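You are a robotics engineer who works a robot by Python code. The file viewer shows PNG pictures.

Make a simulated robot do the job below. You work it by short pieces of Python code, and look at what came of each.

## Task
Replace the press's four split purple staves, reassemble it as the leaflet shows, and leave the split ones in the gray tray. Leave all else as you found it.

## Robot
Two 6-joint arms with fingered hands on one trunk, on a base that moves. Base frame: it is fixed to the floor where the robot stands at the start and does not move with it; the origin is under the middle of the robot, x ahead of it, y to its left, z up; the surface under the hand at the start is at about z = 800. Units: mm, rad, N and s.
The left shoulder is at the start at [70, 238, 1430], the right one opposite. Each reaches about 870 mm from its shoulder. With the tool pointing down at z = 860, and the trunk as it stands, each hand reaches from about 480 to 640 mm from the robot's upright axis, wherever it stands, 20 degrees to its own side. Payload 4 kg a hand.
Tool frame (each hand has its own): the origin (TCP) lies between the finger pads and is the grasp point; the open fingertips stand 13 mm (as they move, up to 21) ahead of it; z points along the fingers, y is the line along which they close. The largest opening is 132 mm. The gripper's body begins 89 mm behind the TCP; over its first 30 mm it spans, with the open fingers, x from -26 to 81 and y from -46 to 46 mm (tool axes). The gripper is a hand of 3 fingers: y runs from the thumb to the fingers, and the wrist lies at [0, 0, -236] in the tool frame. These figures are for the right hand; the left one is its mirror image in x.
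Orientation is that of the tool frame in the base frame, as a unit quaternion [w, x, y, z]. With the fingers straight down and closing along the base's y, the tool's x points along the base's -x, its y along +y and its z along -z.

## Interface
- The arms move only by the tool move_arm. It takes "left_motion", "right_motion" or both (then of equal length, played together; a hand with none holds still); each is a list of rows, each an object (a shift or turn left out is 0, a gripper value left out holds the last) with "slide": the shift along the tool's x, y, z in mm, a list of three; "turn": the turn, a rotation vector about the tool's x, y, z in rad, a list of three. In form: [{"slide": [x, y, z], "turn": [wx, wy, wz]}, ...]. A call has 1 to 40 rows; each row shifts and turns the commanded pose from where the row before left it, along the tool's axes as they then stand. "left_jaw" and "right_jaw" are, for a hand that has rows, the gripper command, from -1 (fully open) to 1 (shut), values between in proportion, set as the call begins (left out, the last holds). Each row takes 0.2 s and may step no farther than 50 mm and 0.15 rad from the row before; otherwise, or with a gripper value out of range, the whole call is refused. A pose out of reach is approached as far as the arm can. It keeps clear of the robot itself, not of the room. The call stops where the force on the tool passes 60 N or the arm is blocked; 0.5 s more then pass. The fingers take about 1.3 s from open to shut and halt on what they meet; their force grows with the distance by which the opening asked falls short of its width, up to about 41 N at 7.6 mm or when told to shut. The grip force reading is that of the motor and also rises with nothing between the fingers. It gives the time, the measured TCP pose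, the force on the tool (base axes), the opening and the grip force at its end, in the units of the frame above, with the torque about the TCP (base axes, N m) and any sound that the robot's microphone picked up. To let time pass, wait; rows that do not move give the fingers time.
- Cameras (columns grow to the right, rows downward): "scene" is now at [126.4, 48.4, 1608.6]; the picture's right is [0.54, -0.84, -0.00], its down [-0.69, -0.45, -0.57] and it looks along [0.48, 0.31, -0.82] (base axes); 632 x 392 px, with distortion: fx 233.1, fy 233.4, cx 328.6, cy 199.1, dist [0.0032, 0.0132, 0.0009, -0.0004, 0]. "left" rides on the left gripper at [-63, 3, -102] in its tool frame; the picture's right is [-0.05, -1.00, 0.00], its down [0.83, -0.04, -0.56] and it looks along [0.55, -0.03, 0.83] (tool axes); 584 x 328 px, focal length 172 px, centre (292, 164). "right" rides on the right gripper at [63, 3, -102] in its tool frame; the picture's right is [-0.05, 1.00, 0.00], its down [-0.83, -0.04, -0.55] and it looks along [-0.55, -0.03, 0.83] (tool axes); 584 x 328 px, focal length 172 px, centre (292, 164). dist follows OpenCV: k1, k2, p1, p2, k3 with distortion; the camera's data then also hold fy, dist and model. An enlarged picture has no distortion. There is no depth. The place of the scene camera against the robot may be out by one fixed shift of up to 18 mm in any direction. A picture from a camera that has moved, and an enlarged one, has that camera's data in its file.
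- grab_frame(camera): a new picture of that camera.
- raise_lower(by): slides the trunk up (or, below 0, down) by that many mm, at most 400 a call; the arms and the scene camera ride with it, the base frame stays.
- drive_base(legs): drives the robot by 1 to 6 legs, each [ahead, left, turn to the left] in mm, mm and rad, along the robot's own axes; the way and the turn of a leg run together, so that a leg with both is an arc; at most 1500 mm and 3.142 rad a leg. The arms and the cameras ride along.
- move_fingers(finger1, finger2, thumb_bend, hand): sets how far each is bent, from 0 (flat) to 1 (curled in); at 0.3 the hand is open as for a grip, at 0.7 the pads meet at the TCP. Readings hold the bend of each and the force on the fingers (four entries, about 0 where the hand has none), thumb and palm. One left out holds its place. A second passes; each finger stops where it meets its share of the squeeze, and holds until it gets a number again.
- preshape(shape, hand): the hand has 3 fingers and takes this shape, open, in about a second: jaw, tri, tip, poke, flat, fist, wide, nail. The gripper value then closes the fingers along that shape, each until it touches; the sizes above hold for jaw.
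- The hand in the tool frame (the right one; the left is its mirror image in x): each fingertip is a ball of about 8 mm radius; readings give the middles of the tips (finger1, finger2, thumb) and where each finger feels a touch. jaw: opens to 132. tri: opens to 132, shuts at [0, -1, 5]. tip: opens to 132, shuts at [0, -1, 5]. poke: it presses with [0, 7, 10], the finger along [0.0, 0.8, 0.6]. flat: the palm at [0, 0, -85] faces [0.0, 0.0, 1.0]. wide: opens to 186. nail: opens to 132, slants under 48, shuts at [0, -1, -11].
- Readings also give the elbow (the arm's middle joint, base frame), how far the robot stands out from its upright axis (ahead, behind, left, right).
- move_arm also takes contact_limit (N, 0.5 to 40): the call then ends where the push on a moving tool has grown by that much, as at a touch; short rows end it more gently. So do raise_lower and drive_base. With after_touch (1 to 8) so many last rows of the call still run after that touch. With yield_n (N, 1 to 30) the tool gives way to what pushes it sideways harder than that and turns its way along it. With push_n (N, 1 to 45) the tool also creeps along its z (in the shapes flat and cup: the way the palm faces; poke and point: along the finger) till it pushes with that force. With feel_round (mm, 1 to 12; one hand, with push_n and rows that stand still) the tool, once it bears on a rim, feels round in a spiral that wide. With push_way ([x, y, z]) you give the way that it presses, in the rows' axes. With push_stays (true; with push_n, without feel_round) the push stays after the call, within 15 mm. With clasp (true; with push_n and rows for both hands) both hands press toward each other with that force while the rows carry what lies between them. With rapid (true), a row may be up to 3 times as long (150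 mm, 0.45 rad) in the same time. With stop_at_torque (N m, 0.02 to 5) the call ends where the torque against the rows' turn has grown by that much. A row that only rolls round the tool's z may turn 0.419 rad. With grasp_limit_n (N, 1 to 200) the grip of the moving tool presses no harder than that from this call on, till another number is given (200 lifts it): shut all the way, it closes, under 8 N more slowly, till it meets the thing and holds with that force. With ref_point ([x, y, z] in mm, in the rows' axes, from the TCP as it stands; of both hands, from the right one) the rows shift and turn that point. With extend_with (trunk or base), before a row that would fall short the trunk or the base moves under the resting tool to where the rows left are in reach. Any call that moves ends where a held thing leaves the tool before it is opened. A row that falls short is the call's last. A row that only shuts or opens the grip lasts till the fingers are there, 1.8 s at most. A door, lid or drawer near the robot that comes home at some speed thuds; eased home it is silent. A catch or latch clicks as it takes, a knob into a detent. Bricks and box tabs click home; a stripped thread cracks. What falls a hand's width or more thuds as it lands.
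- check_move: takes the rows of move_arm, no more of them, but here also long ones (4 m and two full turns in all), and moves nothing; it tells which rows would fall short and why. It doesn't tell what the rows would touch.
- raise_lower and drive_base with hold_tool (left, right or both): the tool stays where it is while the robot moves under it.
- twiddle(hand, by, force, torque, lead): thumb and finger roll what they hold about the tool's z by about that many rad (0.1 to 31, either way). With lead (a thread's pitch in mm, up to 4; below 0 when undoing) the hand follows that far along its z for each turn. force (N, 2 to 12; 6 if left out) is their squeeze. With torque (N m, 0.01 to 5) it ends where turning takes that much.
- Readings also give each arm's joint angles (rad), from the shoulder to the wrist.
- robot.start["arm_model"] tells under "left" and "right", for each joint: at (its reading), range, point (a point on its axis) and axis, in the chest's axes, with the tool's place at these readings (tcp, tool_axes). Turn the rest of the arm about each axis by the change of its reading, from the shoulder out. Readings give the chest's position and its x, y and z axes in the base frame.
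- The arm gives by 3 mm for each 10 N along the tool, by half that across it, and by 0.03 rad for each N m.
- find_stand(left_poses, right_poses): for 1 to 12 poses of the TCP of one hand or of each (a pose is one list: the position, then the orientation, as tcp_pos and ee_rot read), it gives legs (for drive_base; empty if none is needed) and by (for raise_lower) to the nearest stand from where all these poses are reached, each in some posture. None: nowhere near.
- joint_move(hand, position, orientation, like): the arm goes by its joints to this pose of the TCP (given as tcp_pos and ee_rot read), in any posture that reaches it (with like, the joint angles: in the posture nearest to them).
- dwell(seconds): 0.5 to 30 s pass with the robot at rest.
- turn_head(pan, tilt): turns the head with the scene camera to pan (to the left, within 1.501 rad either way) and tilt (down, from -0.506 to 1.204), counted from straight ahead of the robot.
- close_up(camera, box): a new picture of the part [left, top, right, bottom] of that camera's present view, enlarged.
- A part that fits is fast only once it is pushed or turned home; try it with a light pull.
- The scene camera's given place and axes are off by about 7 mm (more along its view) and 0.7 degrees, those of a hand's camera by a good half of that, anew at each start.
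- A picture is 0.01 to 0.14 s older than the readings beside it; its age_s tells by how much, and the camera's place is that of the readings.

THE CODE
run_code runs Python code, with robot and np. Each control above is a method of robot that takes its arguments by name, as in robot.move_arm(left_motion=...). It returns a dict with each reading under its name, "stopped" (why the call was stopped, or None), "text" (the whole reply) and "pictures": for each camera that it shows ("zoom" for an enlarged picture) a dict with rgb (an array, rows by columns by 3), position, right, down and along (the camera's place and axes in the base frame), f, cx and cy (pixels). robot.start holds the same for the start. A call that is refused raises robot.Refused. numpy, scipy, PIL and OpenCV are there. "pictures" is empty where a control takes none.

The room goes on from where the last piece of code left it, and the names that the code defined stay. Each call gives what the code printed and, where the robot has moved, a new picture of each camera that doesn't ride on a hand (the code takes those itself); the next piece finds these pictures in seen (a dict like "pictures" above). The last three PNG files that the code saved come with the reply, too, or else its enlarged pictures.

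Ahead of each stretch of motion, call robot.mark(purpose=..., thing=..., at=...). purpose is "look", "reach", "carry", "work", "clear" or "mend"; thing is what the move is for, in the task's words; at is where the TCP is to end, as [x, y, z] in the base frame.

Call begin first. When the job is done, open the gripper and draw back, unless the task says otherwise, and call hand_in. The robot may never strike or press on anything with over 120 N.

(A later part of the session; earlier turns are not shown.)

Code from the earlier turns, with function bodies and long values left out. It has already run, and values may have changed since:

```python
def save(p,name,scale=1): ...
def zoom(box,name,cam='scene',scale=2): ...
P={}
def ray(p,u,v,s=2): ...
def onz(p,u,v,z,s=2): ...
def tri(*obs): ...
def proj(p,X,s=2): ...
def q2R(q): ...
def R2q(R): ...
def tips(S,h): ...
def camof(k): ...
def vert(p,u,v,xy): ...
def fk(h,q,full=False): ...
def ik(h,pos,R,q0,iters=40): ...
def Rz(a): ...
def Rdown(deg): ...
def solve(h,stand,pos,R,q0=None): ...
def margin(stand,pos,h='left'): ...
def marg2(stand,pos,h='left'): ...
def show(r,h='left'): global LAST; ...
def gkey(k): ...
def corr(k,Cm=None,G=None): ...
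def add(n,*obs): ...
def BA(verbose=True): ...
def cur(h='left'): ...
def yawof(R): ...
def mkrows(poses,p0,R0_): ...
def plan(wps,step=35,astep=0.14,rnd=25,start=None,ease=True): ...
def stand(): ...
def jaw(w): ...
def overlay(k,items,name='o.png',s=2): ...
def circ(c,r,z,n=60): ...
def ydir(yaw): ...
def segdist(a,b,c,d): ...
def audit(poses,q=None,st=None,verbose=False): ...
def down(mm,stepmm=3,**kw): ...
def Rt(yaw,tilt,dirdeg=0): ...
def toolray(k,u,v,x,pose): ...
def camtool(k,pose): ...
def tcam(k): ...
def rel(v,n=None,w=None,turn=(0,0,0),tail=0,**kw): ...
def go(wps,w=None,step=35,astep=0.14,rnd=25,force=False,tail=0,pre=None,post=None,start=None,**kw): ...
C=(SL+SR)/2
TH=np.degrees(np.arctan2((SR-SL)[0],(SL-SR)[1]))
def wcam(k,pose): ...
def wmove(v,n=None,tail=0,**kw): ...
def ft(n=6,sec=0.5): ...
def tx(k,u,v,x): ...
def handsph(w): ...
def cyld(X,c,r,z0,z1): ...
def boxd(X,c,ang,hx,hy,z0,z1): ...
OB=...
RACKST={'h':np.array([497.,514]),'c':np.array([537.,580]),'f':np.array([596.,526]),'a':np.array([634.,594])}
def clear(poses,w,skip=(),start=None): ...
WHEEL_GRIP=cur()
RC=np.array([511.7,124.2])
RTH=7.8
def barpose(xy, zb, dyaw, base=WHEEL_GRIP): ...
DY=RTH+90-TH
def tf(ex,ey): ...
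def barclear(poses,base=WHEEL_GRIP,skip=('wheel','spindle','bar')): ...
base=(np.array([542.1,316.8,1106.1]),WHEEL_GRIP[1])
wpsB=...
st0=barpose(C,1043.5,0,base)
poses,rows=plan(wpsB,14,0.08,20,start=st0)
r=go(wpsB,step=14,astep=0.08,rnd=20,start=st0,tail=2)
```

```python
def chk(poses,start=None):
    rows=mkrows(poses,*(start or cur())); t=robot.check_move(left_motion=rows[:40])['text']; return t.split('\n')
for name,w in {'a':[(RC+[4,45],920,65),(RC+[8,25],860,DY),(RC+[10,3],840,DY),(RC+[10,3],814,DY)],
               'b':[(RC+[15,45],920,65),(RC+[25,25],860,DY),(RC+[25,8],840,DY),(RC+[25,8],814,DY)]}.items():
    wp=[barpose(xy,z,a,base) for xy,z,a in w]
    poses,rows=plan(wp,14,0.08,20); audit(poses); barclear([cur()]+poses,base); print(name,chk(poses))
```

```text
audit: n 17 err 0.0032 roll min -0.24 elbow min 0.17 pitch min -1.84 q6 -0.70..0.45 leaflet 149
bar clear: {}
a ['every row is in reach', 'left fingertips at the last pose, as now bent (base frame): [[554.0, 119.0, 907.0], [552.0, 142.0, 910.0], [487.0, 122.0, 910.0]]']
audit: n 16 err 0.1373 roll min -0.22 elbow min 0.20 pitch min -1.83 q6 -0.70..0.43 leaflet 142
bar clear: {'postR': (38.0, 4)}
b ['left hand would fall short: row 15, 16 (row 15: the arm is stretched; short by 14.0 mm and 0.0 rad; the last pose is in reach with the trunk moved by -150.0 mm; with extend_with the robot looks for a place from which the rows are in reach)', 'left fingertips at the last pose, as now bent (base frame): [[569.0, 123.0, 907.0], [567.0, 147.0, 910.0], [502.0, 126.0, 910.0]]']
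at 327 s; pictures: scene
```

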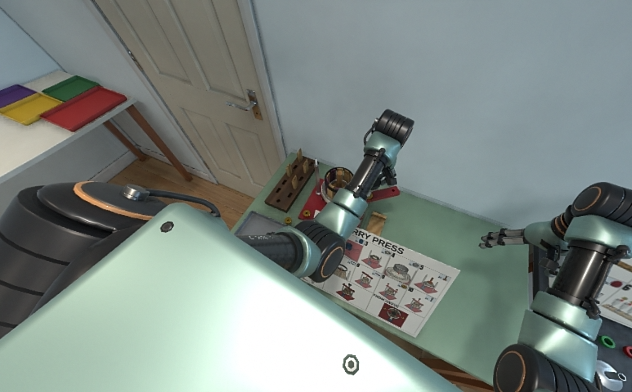

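```python
_go=go
def go(wps,w=None,step=35,astep=0.14,rnd=25,force=False,tail=0,pre=None,post=None,start=None,dry=False,**kw):
    global CMD
    st=start if start is not None else cur(); poses=[]
    for p,R in (pre or []): poses.append((np.array(p,float),Rdown(R) if np.isscalar(R) else R))
    if wps: poses+=plan(wps,step,astep,rnd,start=poses[-1] if poses else st)[0]
    for p,R in (post or []): poses.append((np.array(p,float),Rdown(R) if np.isscalar(R) else R))
    rows=mkrows(poses,*st)
    ok=audit(poses); t=robot.check_move(left_motion=rows[:40])['text'].split('\n')[0]
    if t!='every row is in reach': print(t); ok=False
    if dry: return poses
    if not ok and not force: raise RuntimeError('audit failed')
    rows+= [{} for _ in range(tail)]
    if w is not None: kw['left_jaw']=jaw(w)
    for i in range(0,len(rows),40):
        r=robot.move_arm(left_motion=rows[i:i+40],**kw); show(r)
        if r['stopped'] or 'out of reach' in r['text']: CMD=cur(); return r
    CMD=poses[-1]
    return r
wp=[barpose(xy,z,a,base) for xy,z,a in [(RC+[4,45],920,65),(RC+[6,25],862,DY),(RC+[2,6],840,DY),(RC+[1,5],828,DY)]]
poses=go(wp,step=14,astep=0.08,rnd=20,dry=True); barclear([cur()]+poses,base)
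print(chk(poses+[barpose(RC+[1,5],811,DY,base)]))
r=go(wp,step=14,astep=0.08,rnd=20,tail=2); print(r.get('left_mean force'))
P['l35']=zoom([150,20,430,260],'b.png',cam='left')
P['r35']=zoom([460,0,584,150],'a.png',cam='right')
```

```text
audit: n 16 err 0.0000 roll min -0.24 elbow min 0.61 pitch min -1.84 q6 -0.70..0.37 leaflet 138
bar clear: {}
['every row is in reach', 'left fingertips at the last pose, as now bent (base frame): [[545.0, 121.0, 904.0], [543.0, 144.0, 907.0], [478.0, 124.0, 907.0]]']
audit: n 16 err 0.0000 roll min -0.24 elbow min 0.61 pitch min -1.84 q6 -0.70..0.37 leaflet 138
t 330.6 stop None | tcp [511.8, 126.2, 927.5] yaw -82.5 z [-0.02, 0.137, -0.99] F [0.2, -0.9, -6.5] T [-0.03, 0.0, -0.02] w 49.3 ff 30.4 q [0.665, -0.246, 0.0, 0.653, -0.335, -1.382, 0.36] chest [-59.4, 0.3, 1491.5]
    ["left joints allow a turn about the tool's z of: [3.316, -2.618]"]
[0.43, 0.05, -6.09]
at 331 s; pictures: scene, b.png, a.png
```

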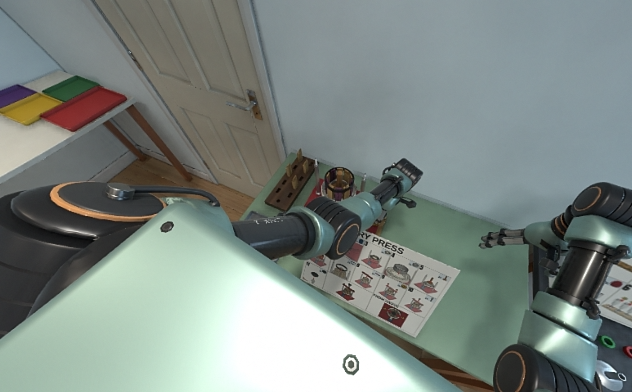

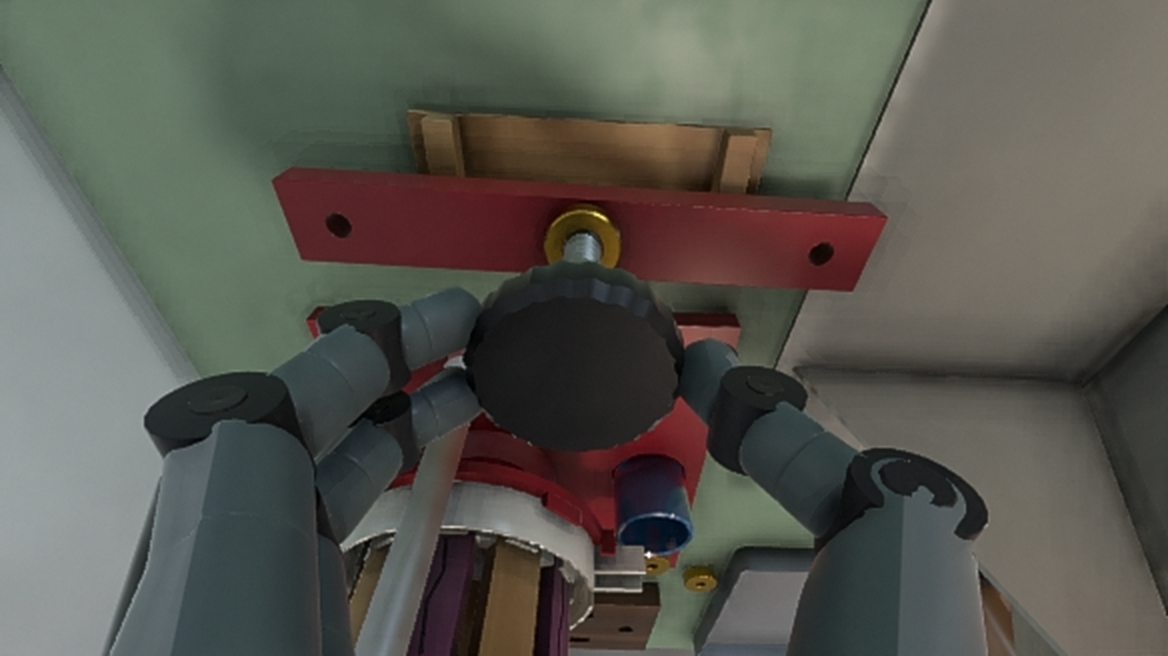

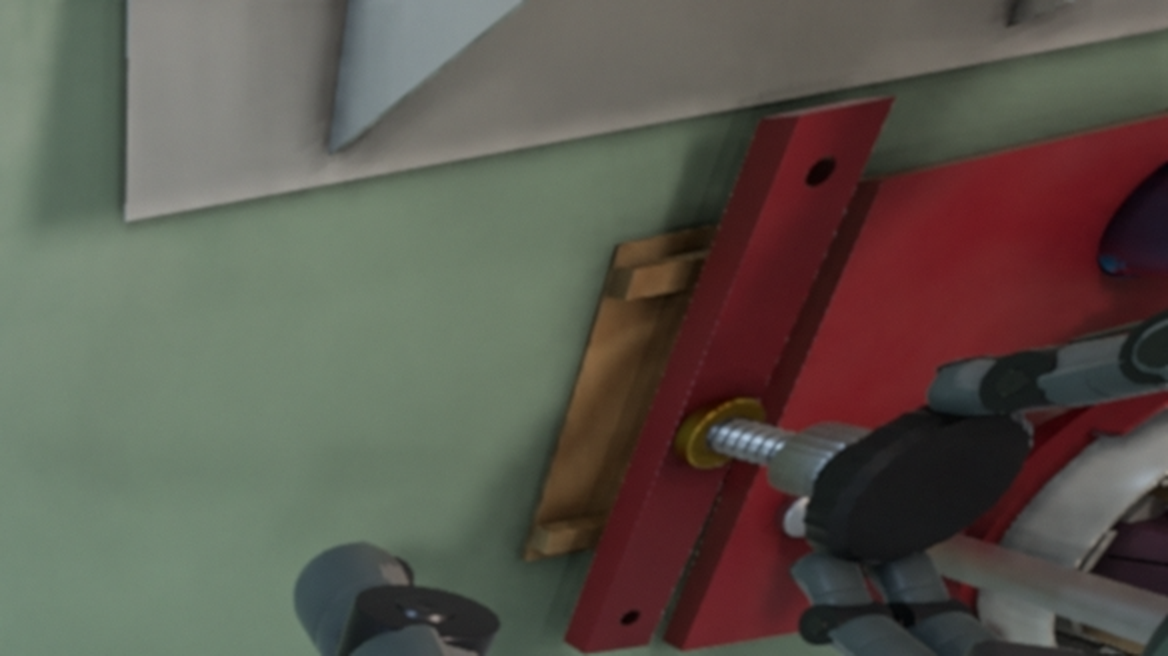

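```python
r=down(18,1.8,contact_limit=6)
r=robot.dwell(seconds=0.5); show(r); print(r.get('left_mean force'))
P['l36']=zoom([150,20,430,260],'b.png',cam='left')
```

```text
t 333.0 stop stopped in row 9 (left hand): the force on the tool changed by as much as was asked; the commanded pose now lies on the row's line, as far along as the tool got | tcp [512.0, 128.2, 917.1] yaw -82.5 z [-0.019, 0.139, -0.99] F [0.6, -0.1, -3.1] T [-0.01, -0.07, -0.01] w 49.4 ff 30.0 q [0.695, -0.239, 0.0, 0.569, -0.328, -1.328, 0.375] chest [-59.7, 0.1, 1491.4]
    ["left joints allow a turn about the tool's z of: [3.316, -2.618]", "stopped in row 9 (left hand): the force on the tool changed by as much as was asked; the commanded pose now lies on the row's line, as far along as the tool got"]
t 333.5 stop None | tcp [512.0, 128.1, 917.0] yaw -82.5 z [-0.019, 0.139, -0.99] F [0.9, -1.0, -2.7] T [-0.04, -0.08, -0.02] w 49.4 ff 30.0 q [0.695, -0.239, 0.0, 0.569, -0.328, -1.326, 0.377] chest [-59.7, 0.1, 1491.5]
[0.28, -0.56, -3.03]
at 333 s; pictures: scene, b.png
```

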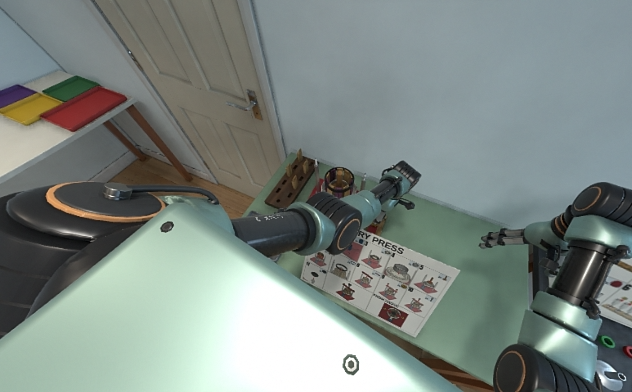

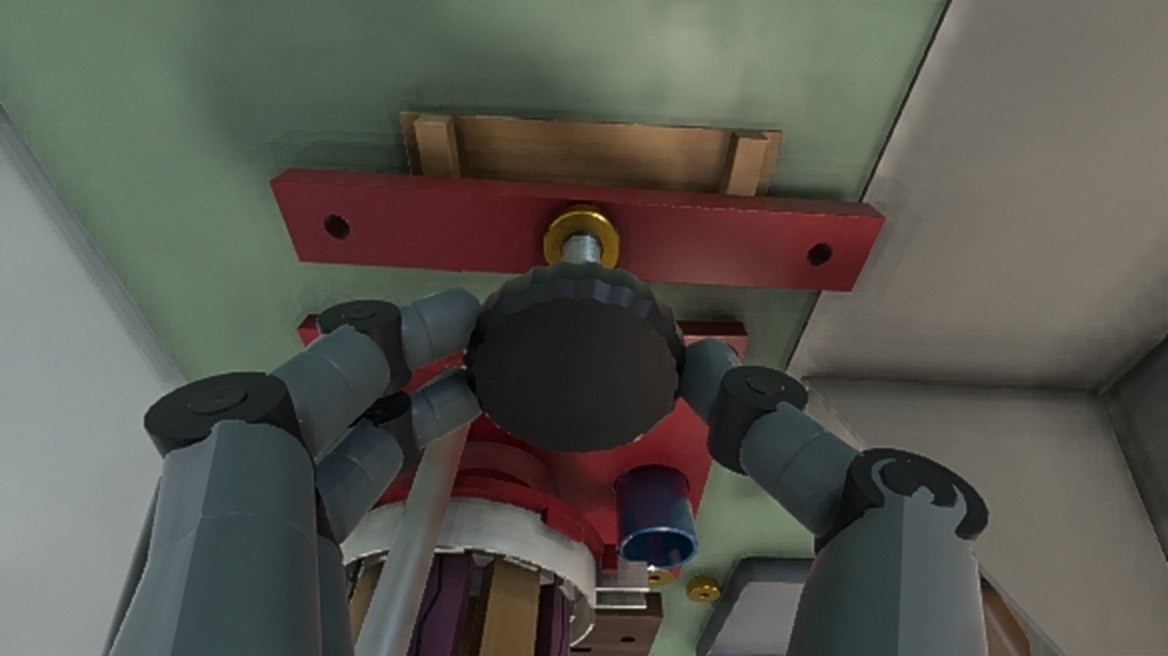

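```python
r=wmove([0,0,-1.2],1,tail=2); print(r.get('left_mean force'))
BAR_PARK=cur()
P['l37']=zoom([150,20,430,260],'a.png',cam='left')
robot.mark(purpose='clear',thing='crossbar',at=[512,128,916])
r=rel([0,0,0],1,w=76,tail=3)
P['l38']=zoom([150,20,430,260],'b.png',cam='left')
BC=BAR_PARK[0][:2]+np.array([0.5,1.2])
OB['wheel']=lambda X:cyld(X,BC,29,907,917.5); OB['spindle']=lambda X:cyld(X,BC,13,830,910); OB['bar']=lambda X:boxd(X,BC,RTH,115,15.5,815,830)
OB['stem']=lambda X:cyld(X,C,11,900,1000.5)
p0,Rc0=cur()
wpsH=[(p0+[0,4,30],Rc0),([522,175,985],Rt(TH-90,4,TH+90)),([*tf(0,-60),1003],TH-90),([*C,1000],TH-90)]
poses=go(wpsH,dry=True); clear(poses,[76,132])
overlay('s33',[circ(C,56.5,962),circ(C,56.5,952),circ(C,51.5,962),circ(C,11,1000.4)],'c.png')
```

```text
t 334.1 stop None | tcp [511.8, 128.1, 916.9] yaw -82.5 z [-0.016, 0.139, -0.99] F [0.8, -0.5, -2.8] T [0.03, -0.1, -0.02] w 49.4 ff 30.4 q [0.691, -0.239, 0.0, 0.572, -0.328, -1.328, 0.375] chest [-59.7, -0.0, 1491.5]
    ["left joints allow a turn about the tool's z of: [3.316, -2.618]"]
[0.88, -0.11, -1.73]
t 336.9 stop None | tcp [511.2, 127.7, 917.7] yaw -82.5 z [-0.019, 0.139, -0.99] F [-0.3, -0.5, 0.5] T [0.01, 0.01, -0.02] w 75.7 ff 0.1 q [0.688, -0.239, 0.0, 0.578, -0.328, -1.332, 0.375] chest [-61.3, -0.4, 1491.3]
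    ["left joints allow a turn about the tool's z of: [3.316, -2.618]"]
audit: n 8 err 0.0001 roll min -0.24 elbow min 0.67 pitch min -1.59 q6 0.07..0.35 leaflet 138
clear: {'wheel': (9.3, 0), 'spindle': (25.8, 0), 'postR': (0.5, 3), 'basket': (18.0, 7), 'stem': (27.0, 7)}
at 337 s; pictures: scene, a.png, b.png, c.png
```

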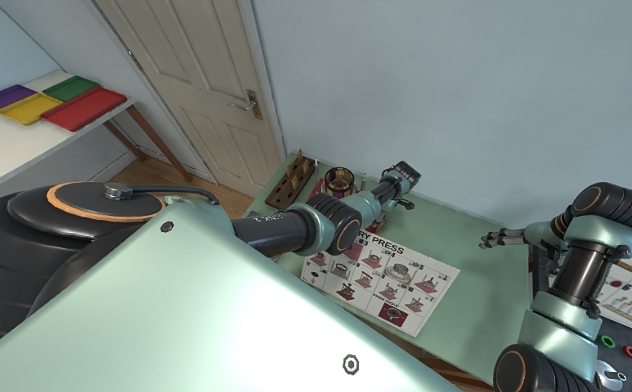

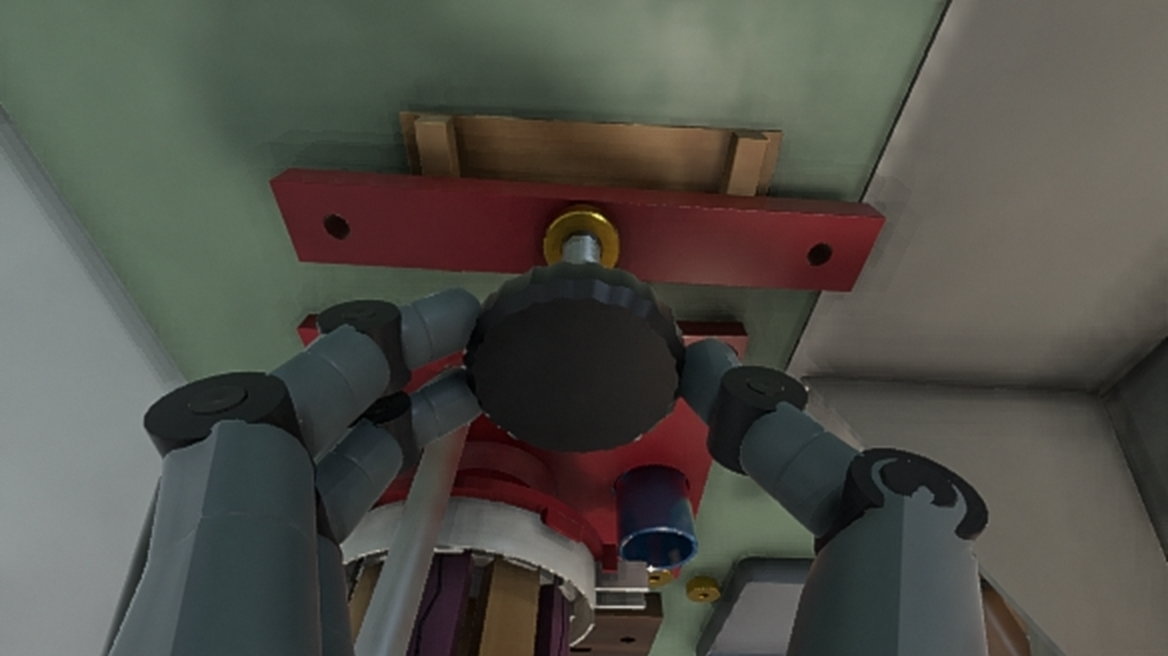

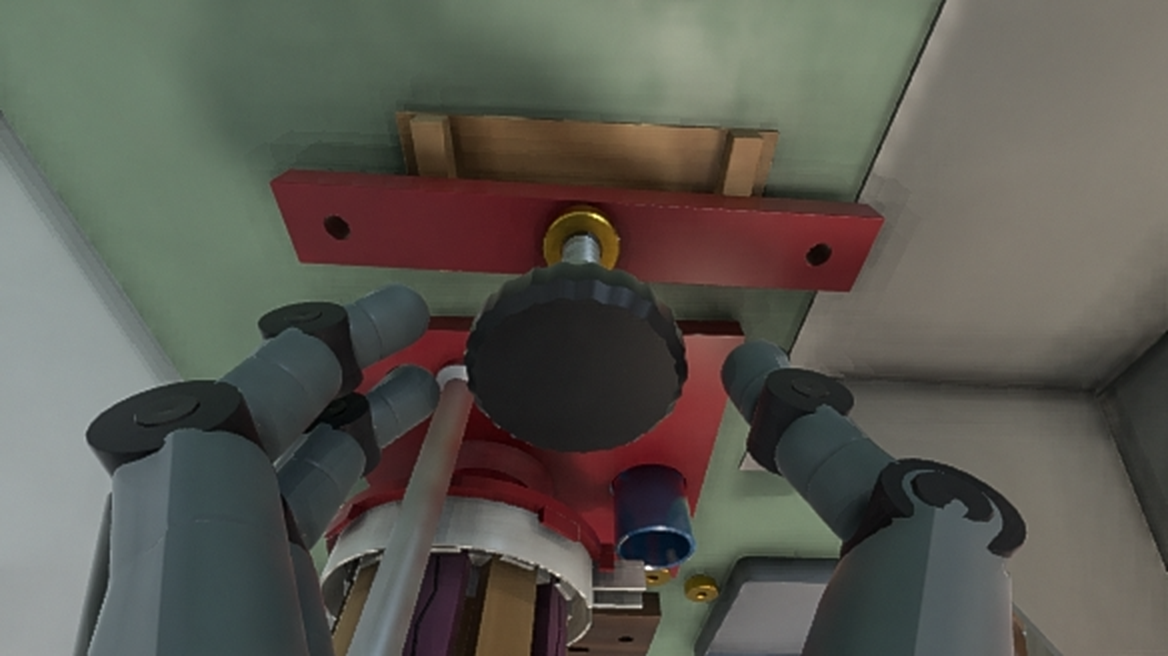

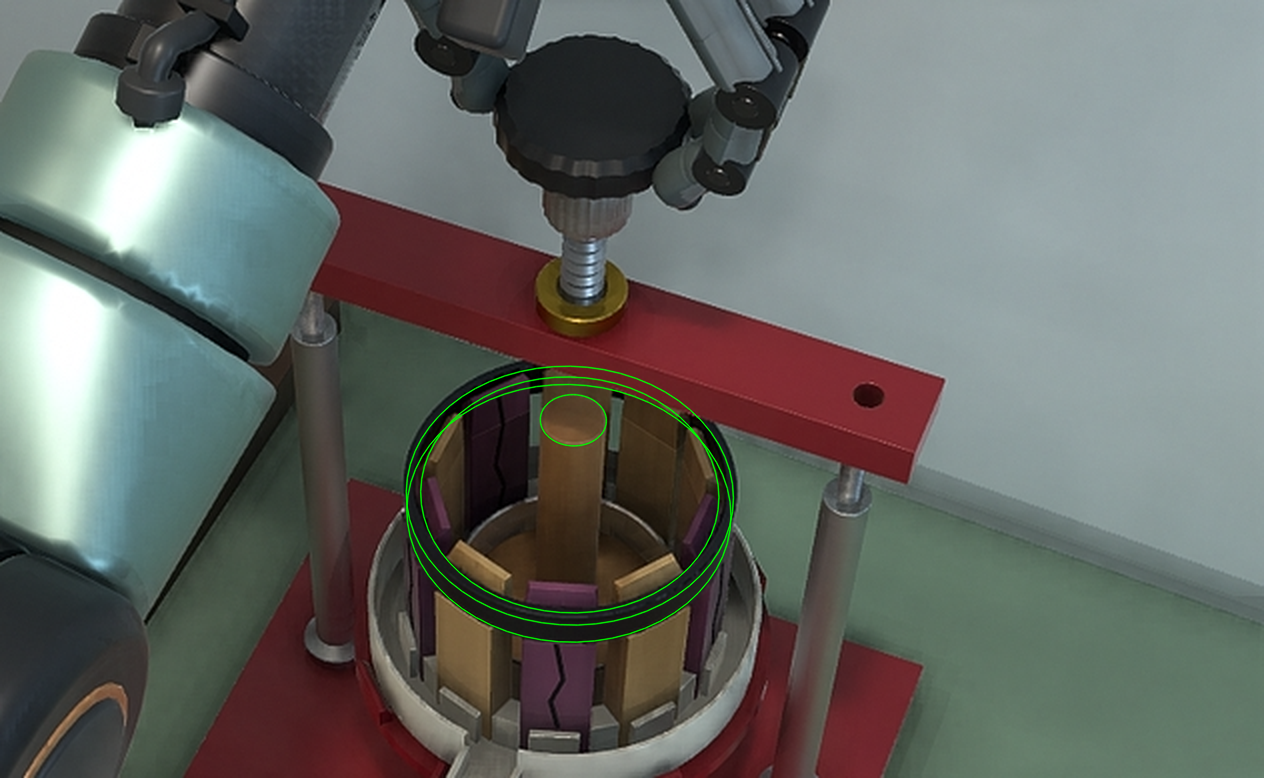

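```python
wpsH=[(p0+[3,4,30],Rc0),([552,168,990],Rt(TH-90,3,TH+90)),([*tf(0,-70),1005],TH-90),([*C,1000],TH-90)]
poses=go(wpsH,dry=True); clear(poses,[76,132])
robot.mark(purpose='reach',thing='hoop',at=[*map(float,C),965])
r=go(wpsH,w=132)
P['l39']=zoom([120,20,464,240],'a.png',cam='left')
P['s39']=zoom([295,145,385,225],'b.png')
overlay('l39',[circ(C,57,966),circ(C,57,954),circ(C,52,966),circ(C,11,1000.4)],'c.png')
```

```text
audit: n 8 err 0.0001 roll min -0.24 elbow min 0.66 pitch min -1.58 q6 0.07..0.35 leaflet 140
clear: {'wheel': (9.7, 0), 'spindle': (26.2, 0), 'postR': (21.7, 4), 'basket': (18.0, 7), 'stem': (27.0, 7)}
audit: n 8 err 0.0001 roll min -0.24 elbow min 0.66 pitch min -1.58 q6 0.07..0.35 leaflet 140
t 339.1 stop None | tcp [543.7, 317.7, 999.3] yaw -80.7 z [0.002, -0.004, -1.0] F [-0.4, 0.4, -0.3] T [-0.03, -0.01, -0.02] w 131.6 ff 0.1 q [0.675, 0.152, 0.0, 0.901, 0.12, -1.576, 0.07] chest [-60.5, 1.0, 1492.0]
    ["left joints allow a turn about the tool's z of: [2.967, -2.793]"]
at 339 s; pictures: scene, a.png, b.png, c.png
```

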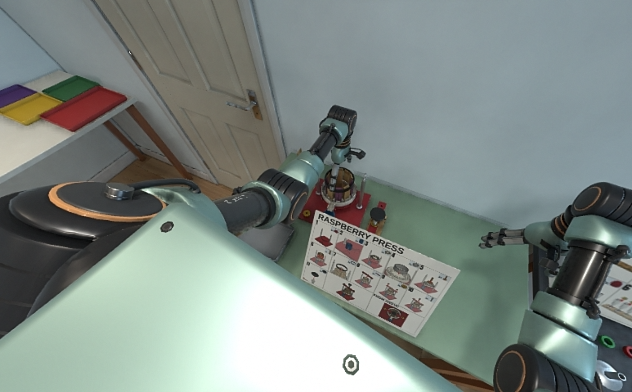

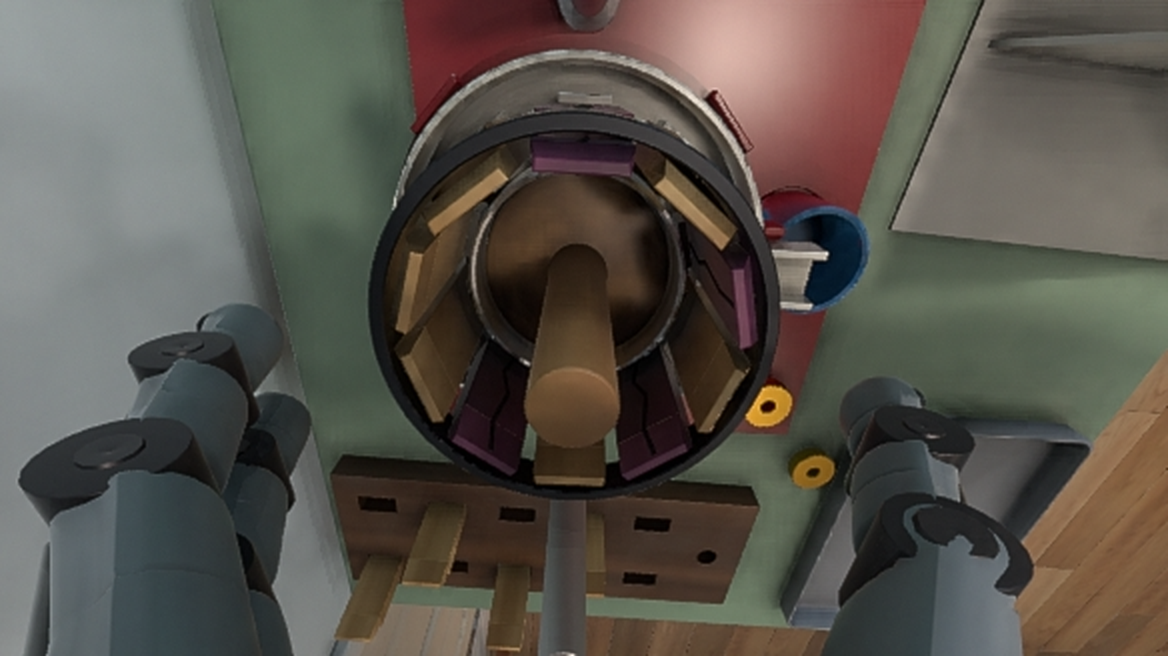

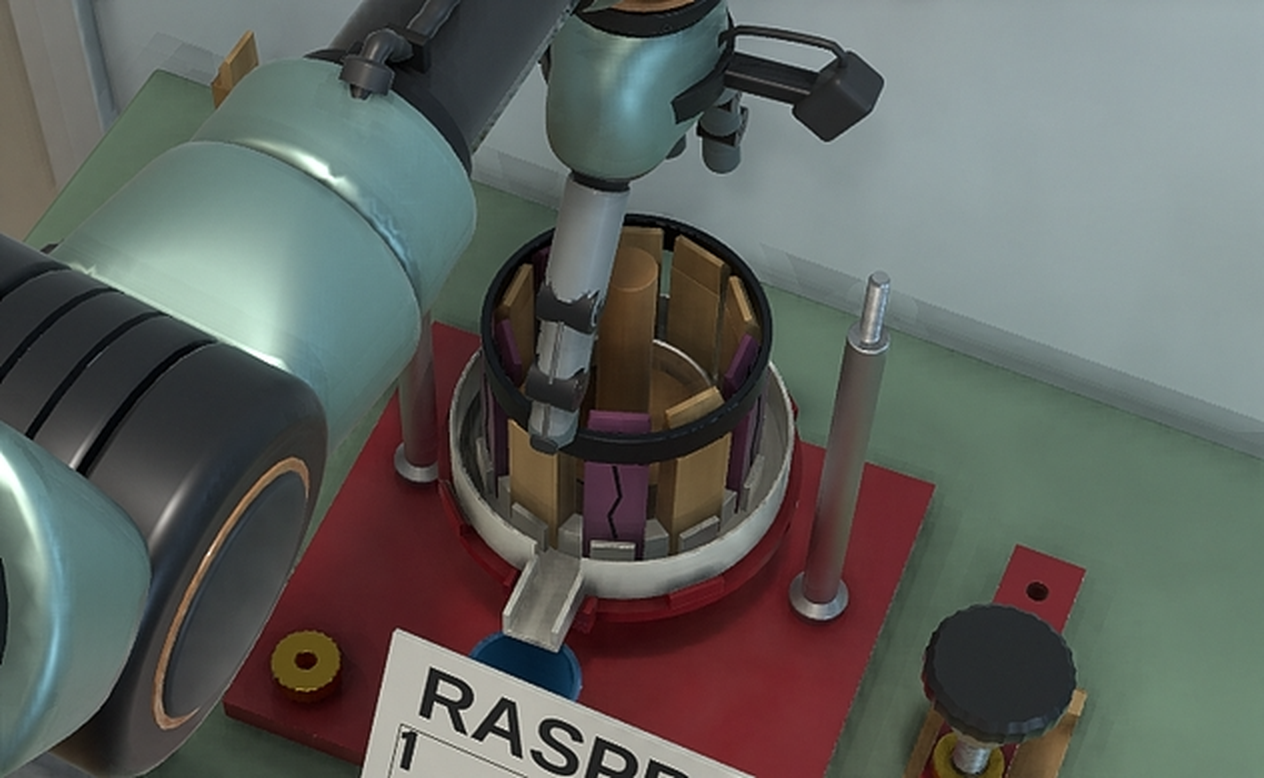

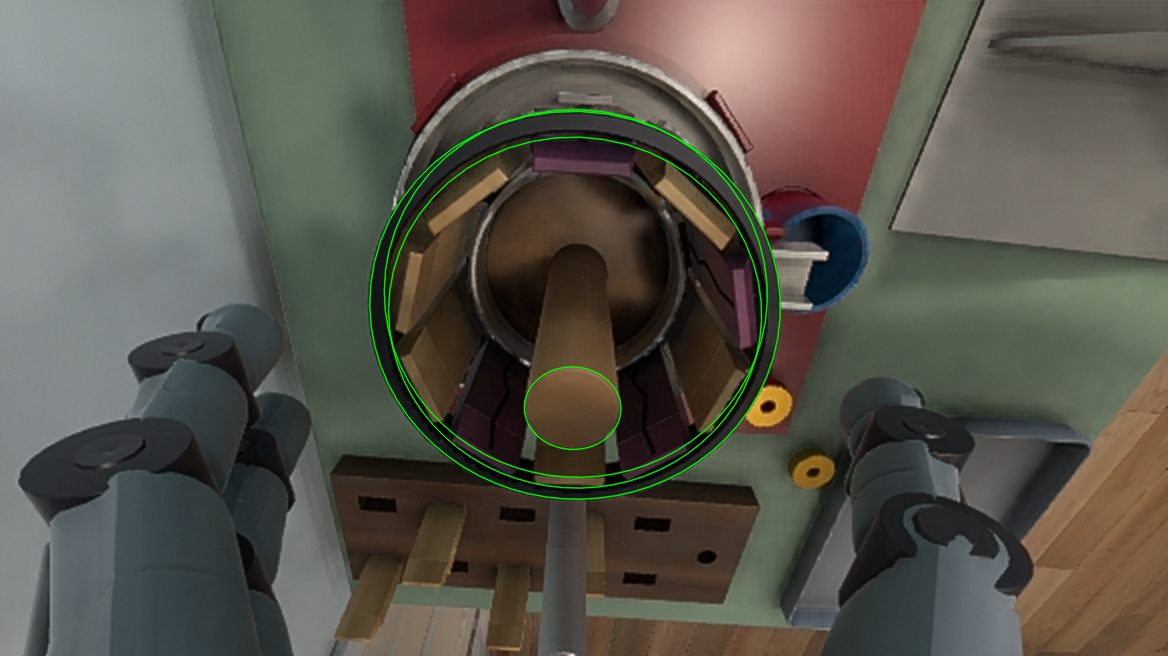

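```python
r=go([([*C,965],TH-90)],step=16,start=CMD)
r=robot.move_arm(left_motion=[{}]*4,left_jaw=1,grasp_limit_n=14); show(r); print(r['left_fingertips'],r['left_touch'],r['left_finger forces'],r.get('left_mean force'))
HOOP_GRIP=CMD
P['l40']=zoom([120,20,464,260],'a.png',cam='left')
robot.mark(purpose='carry',thing='hoop',at=[418,532,834])
r=go([([*C,984],TH-90)],step=4,start=CMD,contact_limit=5,tail=2); print(r.get('left_mean force'))
P['l41']=zoom([120,20,464,260],'b.png',cam='left')
P['s41']=zoom([305,150,375,215],'c.png')
```

```text
audit: n 4 err 0.0000 roll min 0.14 elbow min 0.72 pitch min -1.55 q6 0.06..0.07 leaflet 165
t 340.2 stop None | tcp [543.5, 317.3, 963.8] yaw -80.7 z [0.002, -0.004, -1.0] F [-0.7, 0.7, 0.5] T [0.01, 0.02, 0.01] w 131.6 ff 0.0 q [0.703, 0.141, 0.0, 0.744, 0.112, -1.449, 0.058] chest [-60.6, 1.3, 1492.0]
    ["left joints allow a turn about the tool's z of: [2.967, -2.793]"]
t 342.0 stop None | tcp [543.5, 317.4, 963.9] yaw -80.7 z [0.004, -0.001, -1.0] F [-0.2, 0.4, -0.2] T [0.01, -0.02, 0.0] w 109.0 ff 14.4 q [0.7, 0.141, 0.0, 0.749, 0.112, -1.447, 0.058] chest [-60.6, 1.2, 1492.0]
    ["left joints allow a turn about the tool's z of: [2.967, -2.793]"]
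[[-11.5, 60.3, 4.7], [11.4, 61.0, 5.9], [0.4, -63.5, 5.6]] [[-11.0, 56.0, 4.9], [11.5, 56.1, 6.0], [-0.4, -57.3, 2.5]] [7.4, 5.6, 0.0, 0.1, 13.1, 0.0] [0.17, 0.08, -0.3]
audit: n 6 err 0.0001 roll min 0.14 elbow min 0.73 pitch min -1.51 q6 0.06..0.07 leaflet 166
t 343.8 stop None | tcp [543.5, 316.9, 981.2] yaw -80.7 z [0.002, -0.004, -1.0] F [0.2, -0.4, -1.7] T [0.0, -0.02, -0.01] w 108.6 ff 14.3 q [0.681, 0.147, 0.0, 0.841, 0.117, -1.522, 0.065] chest [-60.3, 1.3, 1492.0]
    ["left joints allow a turn about the tool's z of: [2.967, -2.793]"]
[-0.16, -0.77, -1.56]
at 344 s; pictures: scene, a.png, b.png, c.png
```

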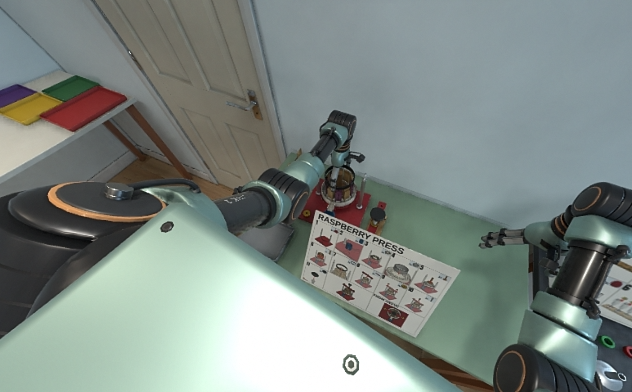

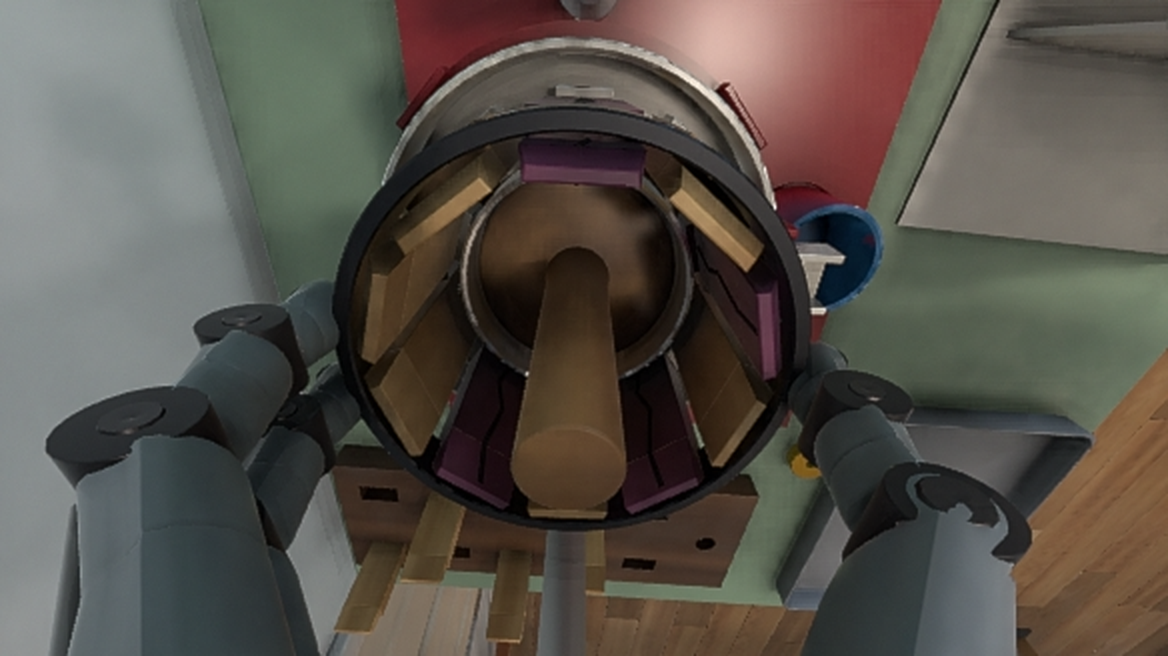

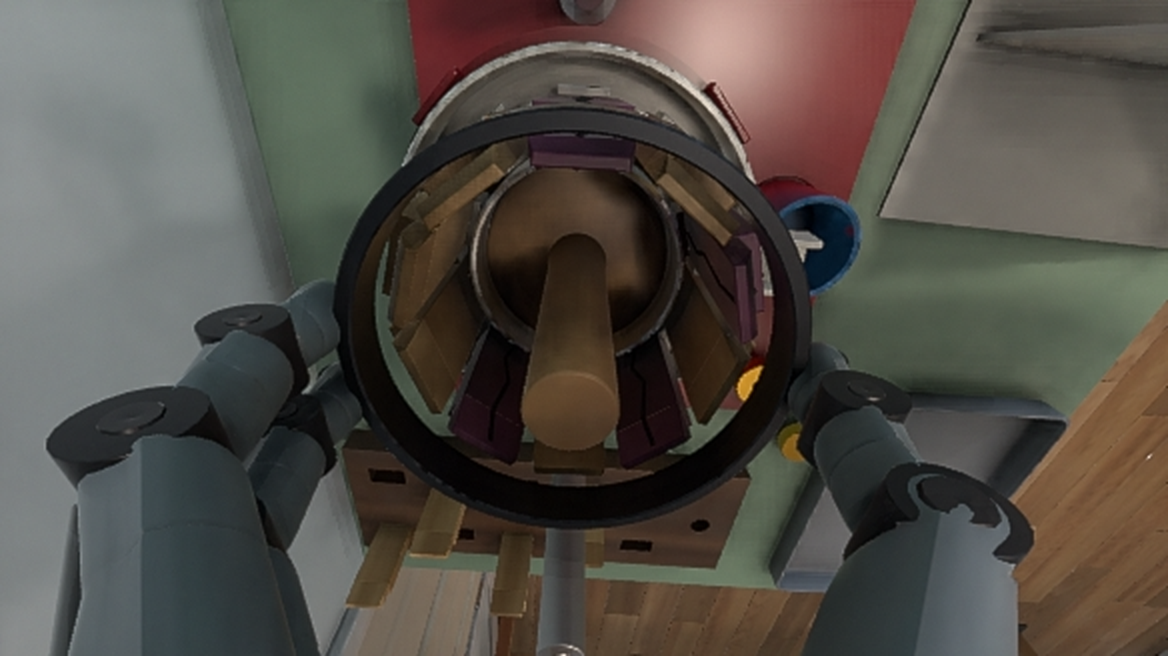

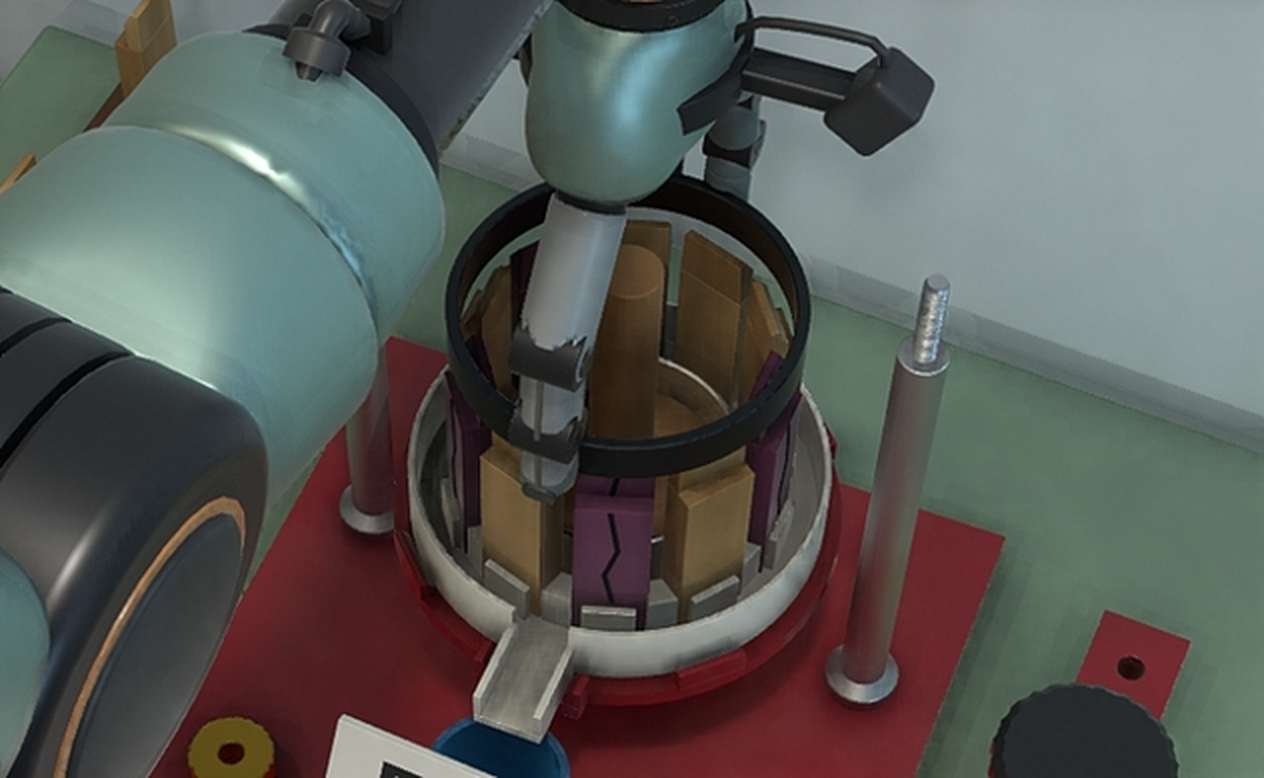

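```python
RA=6.9; HP=np.array([420.1,533.8])
wp=[([*C,1026],TH-90),([*tf(-95,10),1026],TH-100),([*(HP+[5,-70]),985],-145),([*HP,900],RA-180),([*HP,846],RA-180)]
poses=go(wp,start=CMD,dry=True,rnd=20); clear(poses,110)
def hoopclear(poses,skip=('basket',)):
    a=np.linspace(0,2*np.pi,40); Lt=np.array([[57*np.cos(t),57*np.sin(t),z] for t in a for z in (-1,11)]); out={}
    for i,((pa,Ra),(pb,Rb)) in enumerate(zip(poses[:-1],poses[1:])):
        for t in (0.25,0.5,0.75,1):
            X=pa+(pb-pa)*t+Lt@Rb.T
            for k,f in OB.items():
                if k in skip: continue
                d=f(X).min()
                if d<out.get(k,(30,))[0]: out[k]=(round(float(d),1),i)
    print('hoop clear',out)
hoopclear([CMD]+poses)
r=go(wp,start=CMD,rnd=20)
P['l42']=zoom([120,20,464,260],'a.png',cam='left')
P['s42']=zoom([300,150,380,220],'b.png')
```

```text
audit: n 17 err 0.0987 roll min 0.15 elbow min 0.19 pitch min -1.83 q6 -2.03..0.07 leaflet 121
left hand would fall short: row 16, 17 (row 16: the arm is stretched; short by 5.0 mm and 0.0 rad; the last pose is in reach with the trunk moved by -150.0 mm; with extend_with the robot looks for a place from which the rows are in reach)
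clear: {'basket': (5.5, 0), 'stem': (12.4, 3), 'postL': (27.2, 9)}
hoop clear {'postL': (28.7, 8), 'stem': (14.4, 3), 'rack_h': (8.4, 14)}
audit: n 17 err 0.0987 roll min 0.15 elbow min 0.19 pitch min -1.83 q6 -2.03..0.07 leaflet 121
left hand would fall short: row 16, 17 (row 16: the arm is stretched; short by 5.0 mm and 0.0 rad; the last pose is in reach with the trunk moved by -150.0 mm; with extend_with the robot looks for a place from which the rows are in reach)
Traceback (most recent call last):
  File "code57", line 16, in <module>
    r=go(wp,start=CMD,rnd=20)
  File "code52", line 13, in go
    if not ok and not force: raise RuntimeError('audit failed')
                             ^^^^^^^^^^^^^^^^^^^^^^^^^^^^^^^^^^
RuntimeError: audit failed
at 344 s; pictures: scene
```

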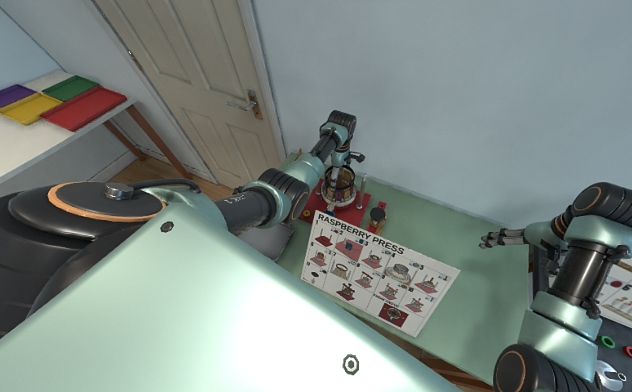

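```python
print('wall/floor',onz(corr('s3'),75,305,0),onz(corr('s3'),250,392,0),onz(corr('s3'),0,283,0))
print('table back edge',onz(corr('s6'),359,89,800),onz(corr('s6'),1264,420,800),onz(corr('s39'),1264,461,800),onz(corr('l5'),533,619,800))
print('door casing', tri((corr('s5'),556,160),(corr('l5'),578,585)))
def stv(phi,r=46.5): return C+r*np.array([np.cos(np.radians(phi)),np.sin(np.radians(phi))])
PH=[TH+54,TH+126,TH+198,TH+270]
TG={}
for ph in PH:
    TG['s%d'%ph]=([*stv(ph),955],Rdown(90)); TG['u%d'%ph]=([*stv(ph),1048],Rdown(90))
TG['ctr']=([*C,1100],Rdown(90))
for k in 'hcf': TG[k]=([*RACKST[k],868],Rdown(90))
TG['a']=([*RACKST['a'],868],Rt(7,25,7)); TG['tray']=([250,490,880],Rdown(90)); TG['hoop']=([*HP,832],Rdown(90))
def mg(st,pos,R):
    best=-9
    for q0 in ([0.5,0.1,0,1.4,0,-1.7,0],[0.8,0.9,0,1.4,0.8,-1.6,0]):
        q,e,pts=solve('left',st,pos,R,q0)
        m=-e*3-0.001 if e>1e-3 else min(q[1]+0.15,q[5]+2.007,(q[3]-0.3)/2)
        best=max(best,m)
        if m>0: break
    return best
res=[]
for hd in (0,-10,-20):
  for bx in (-30,0,30,60):
    for by in (80,130,180,230):
      for zc in (1492,1450):
        ms={}
        for k,(p_,R_) in TG.items():
            ms[k]=round(mg((bx,by,hd,zc),p_,R_),2)
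            if ms[k]<-0.1 and k!='ctr': break
        res.append((min(v for k,v in ms.items() if k!='ctr'),(bx,by,hd,zc),ms))
res.sort(key=lambda r:-r[0])
for x in res[:10]: print(x)
```

```text
wall/floor [ 585.57 1565.75   -0.  ] [ 611.48 1222.43    0.  ] [ 553.02 1698.7     0.  ]
table back edge [675.01 677.31 800.  ] [740.78 137.5  800.  ] [746.47  86.3  800.  ] [675.66 680.11 800.  ]
door casing (array([648.9 , 695.16, 773.11]), [6.04, 6.04])
(0.12, (30, 80, -20, 1492), {'s63': 0.48, 'u63': 0.33, 's135': 0.5, 'u135': 0.42, 's207': 0.4, 'u207': 0.21, 's279': 0.36, 'u279': 0.12, 'ctr': 0.15, 'h': 0.45, 'c': 0.24, 'f': 0.15, 'a': 0.15, 'tray': 0.76, 'hoop': 0.47})
(0.07, (0, 130, -20, 1492), {'s63': 0.41, 'u63': 0.19, 's135': 0.39, 'u135': 0.19, 's207': 0.33, 'u207': 0.07, 's279': 0.34, 'u279': 0.07, 'ctr': -0.03, 'h': 0.46, 'c': 0.26, 'f': 0.13, 'a': 0.18, 'tray': 0.79, 'hoop': 0.49})
(0.05, (30, 130, -20, 1492), {'s63': 0.41, 'u63': 0.2, 's135': 0.4, 'u135': 0.21, 's207': 0.32, 'u207': 0.07, 's279': 0.32, 'u279': 0.05, 'ctr': -0.04, 'h': 0.51, 'c': 0.34, 'f': 0.26, 'a': 0.28, 'tray': 0.8, 'hoop': 0.53})
(0.04, (-30, 230, -20, 1492), {'s63': 0.35, 'u63': 0.12, 's135': 0.31, 'u135': 0.05, 's207': 0.17, 'u207': 0.04, 's279': 0.15, 'u279': 0.11, 'ctr': -0.19, 'h': 0.47, 'c': 0.32, 'f': 0.14, 'a': 0.26, 'tray': 0.62, 'hoop': 0.53})
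(0.03, (-30, 180, -20, 1492), {'s63': 0.4, 'u63': 0.14, 's135': 0.35, 'u135': 0.09, 's207': 0.3, 'u207': 0.04, 's279': 0.26, 'u279': 0.09, 'ctr': -0.15, 'h': 0.44, 'c': 0.25, 'f': 0.03, 'a': 0.17, 'tray': 0.81, 'hoop': 0.49})
(0.03, (60, 130, -20, 1492), {'s63': 0.41, 'u63': 0.22, 's135': 0.41, 'u135': 0.25, 's207': 0.32, 'u207': 0.06, 's279': 0.31, 'u279': 0.03, 'ctr': -0.01, 'h': 0.56, 'c': 0.41, 'f': 0.35, 'a': 0.36, 'tray': 0.81, 'hoop': 0.57})
(0.02, (60, 80, -10, 1492), {'s63': 0.37, 'u63': 0.12, 's135': 0.35, 'u135': 0.11, 's207': 0.3, 'u207': 0.02, 's279': 0.26, 'u279': 0.02, 'ctr': -0.27, 'h': 0.47, 'c': 0.27, 'f': 0.18, 'a': 0.19, 'tray': 0.78, 'hoop': 0.49})
(0.02, (0, 180, -20, 1492), {'s63': 0.37, 'u63': 0.12, 's135': 0.33, 'u135': 0.08, 's207': 0.29, 'u207': 0.02, 's279': 0.25, 'u279': 0.06, 'ctr': -0.25, 'h': 0.5, 'c': 0.34, 'f': 0.22, 'a': 0.28, 'tray': 0.8, 'hoop': 0.54})
(0.01, (0, 180, -10, 1492), {'s63': 0.23, 'u63': 0.1, 's135': 0.2, 'u135': 0.04, 's207': 0.06, 'u207': 0.03, 's279': 0.04, 'u279': 0.01, 'ctr': -0.21, 'h': 0.44, 'c': 0.26, 'f': 0.02, 'a': 0.19, 'tray': 0.64, 'hoop': 0.5})
(0.01, (0, 230, -20, 1492), {'s63': 0.35, 'u63': 0.08, 's135': 0.3, 'u135': 0.02, 's207': 0.14, 'u207': 0.01, 's279': 0.13, 'u279': 0.07, 'ctr': -0.32, 'h': 0.53, 'c': 0.4, 'f': 0.27, 'a': 0.35, 'tray': 0.59, 'hoop': 0.57})
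at 344 s; pictures: none, as the robot has not moved
```

```python
TG['ctr']=([*C,1080],Rdown(90)); TG['ctr2']=([*tf(-100,40),1080],Rdown(90))
for st in [(30,80,-20,1492),(15,100,-22,1492),(20,95,-25,1492),(10,110,-25,1492)]:
    print(st,{k:round(mg(st,*v),2) for k,v in TG.items()})
zoom([370,310,520,392],'a.png')
p=robot.grab_frame(camera='right')['pictures']['right']; save(p,'b.png',2); P['r43']=p
print(onz(corr('r0'),215,638,1065),onz(corr('r0'),330,255,800))
```

```text
(30, 80, -20, 1492) {'s63': 0.48, 'u63': 0.33, 's135': 0.5, 'u135': 0.42, 's207': 0.4, 'u207': 0.21, 's279': 0.36, 'u279': 0.12, 'ctr': 0.18, 'h': 0.45, 'c': 0.24, 'f': 0.15, 'a': 0.15, 'tray': 0.76, 'hoop': 0.47, 'ctr2': -0.13}
(15, 100, -22, 1492) {'s63': 0.48, 'u63': 0.31, 's135': 0.49, 'u135': 0.39, 's207': 0.39, 'u207': 0.19, 's279': 0.36, 'u279': 0.12, 'ctr': 0.17, 'h': 0.46, 'c': 0.25, 'f': 0.15, 'a': 0.17, 'tray': 0.77, 'hoop': 0.48, 'ctr2': 0.82}
(20, 95, -25, 1492) {'s63': 0.55, 'u63': 0.47, 's135': 0.59, 'u135': 0.65, 's207': 0.46, 'u207': 0.33, 's279': 0.4, 'u279': 0.19, 'ctr': 0.34, 'h': 0.47, 'c': 0.26, 'f': 0.19, 'a': 0.18, 'tray': -0.37, 'hoop': 0.48, 'ctr2': -0.54}
(10, 110, -25, 1492) {'s63': 0.51, 'u63': 0.39, 's135': 0.54, 'u135': 0.5, 's207': 0.42, 'u207': 0.25, 's279': 0.38, 'u279': 0.15, 'ctr': 0.24, 'h': 0.47, 'c': 0.27, 'f': 0.18, 'a': 0.19, 'tray': -0.07, 'hoop': 0.49, 'ctr2': -0.21}
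[ 744.83 -473.51 1065.  ] [ 600.25 -499.9   800.  ]
at 344 s; pictures: a.png, b.png
```

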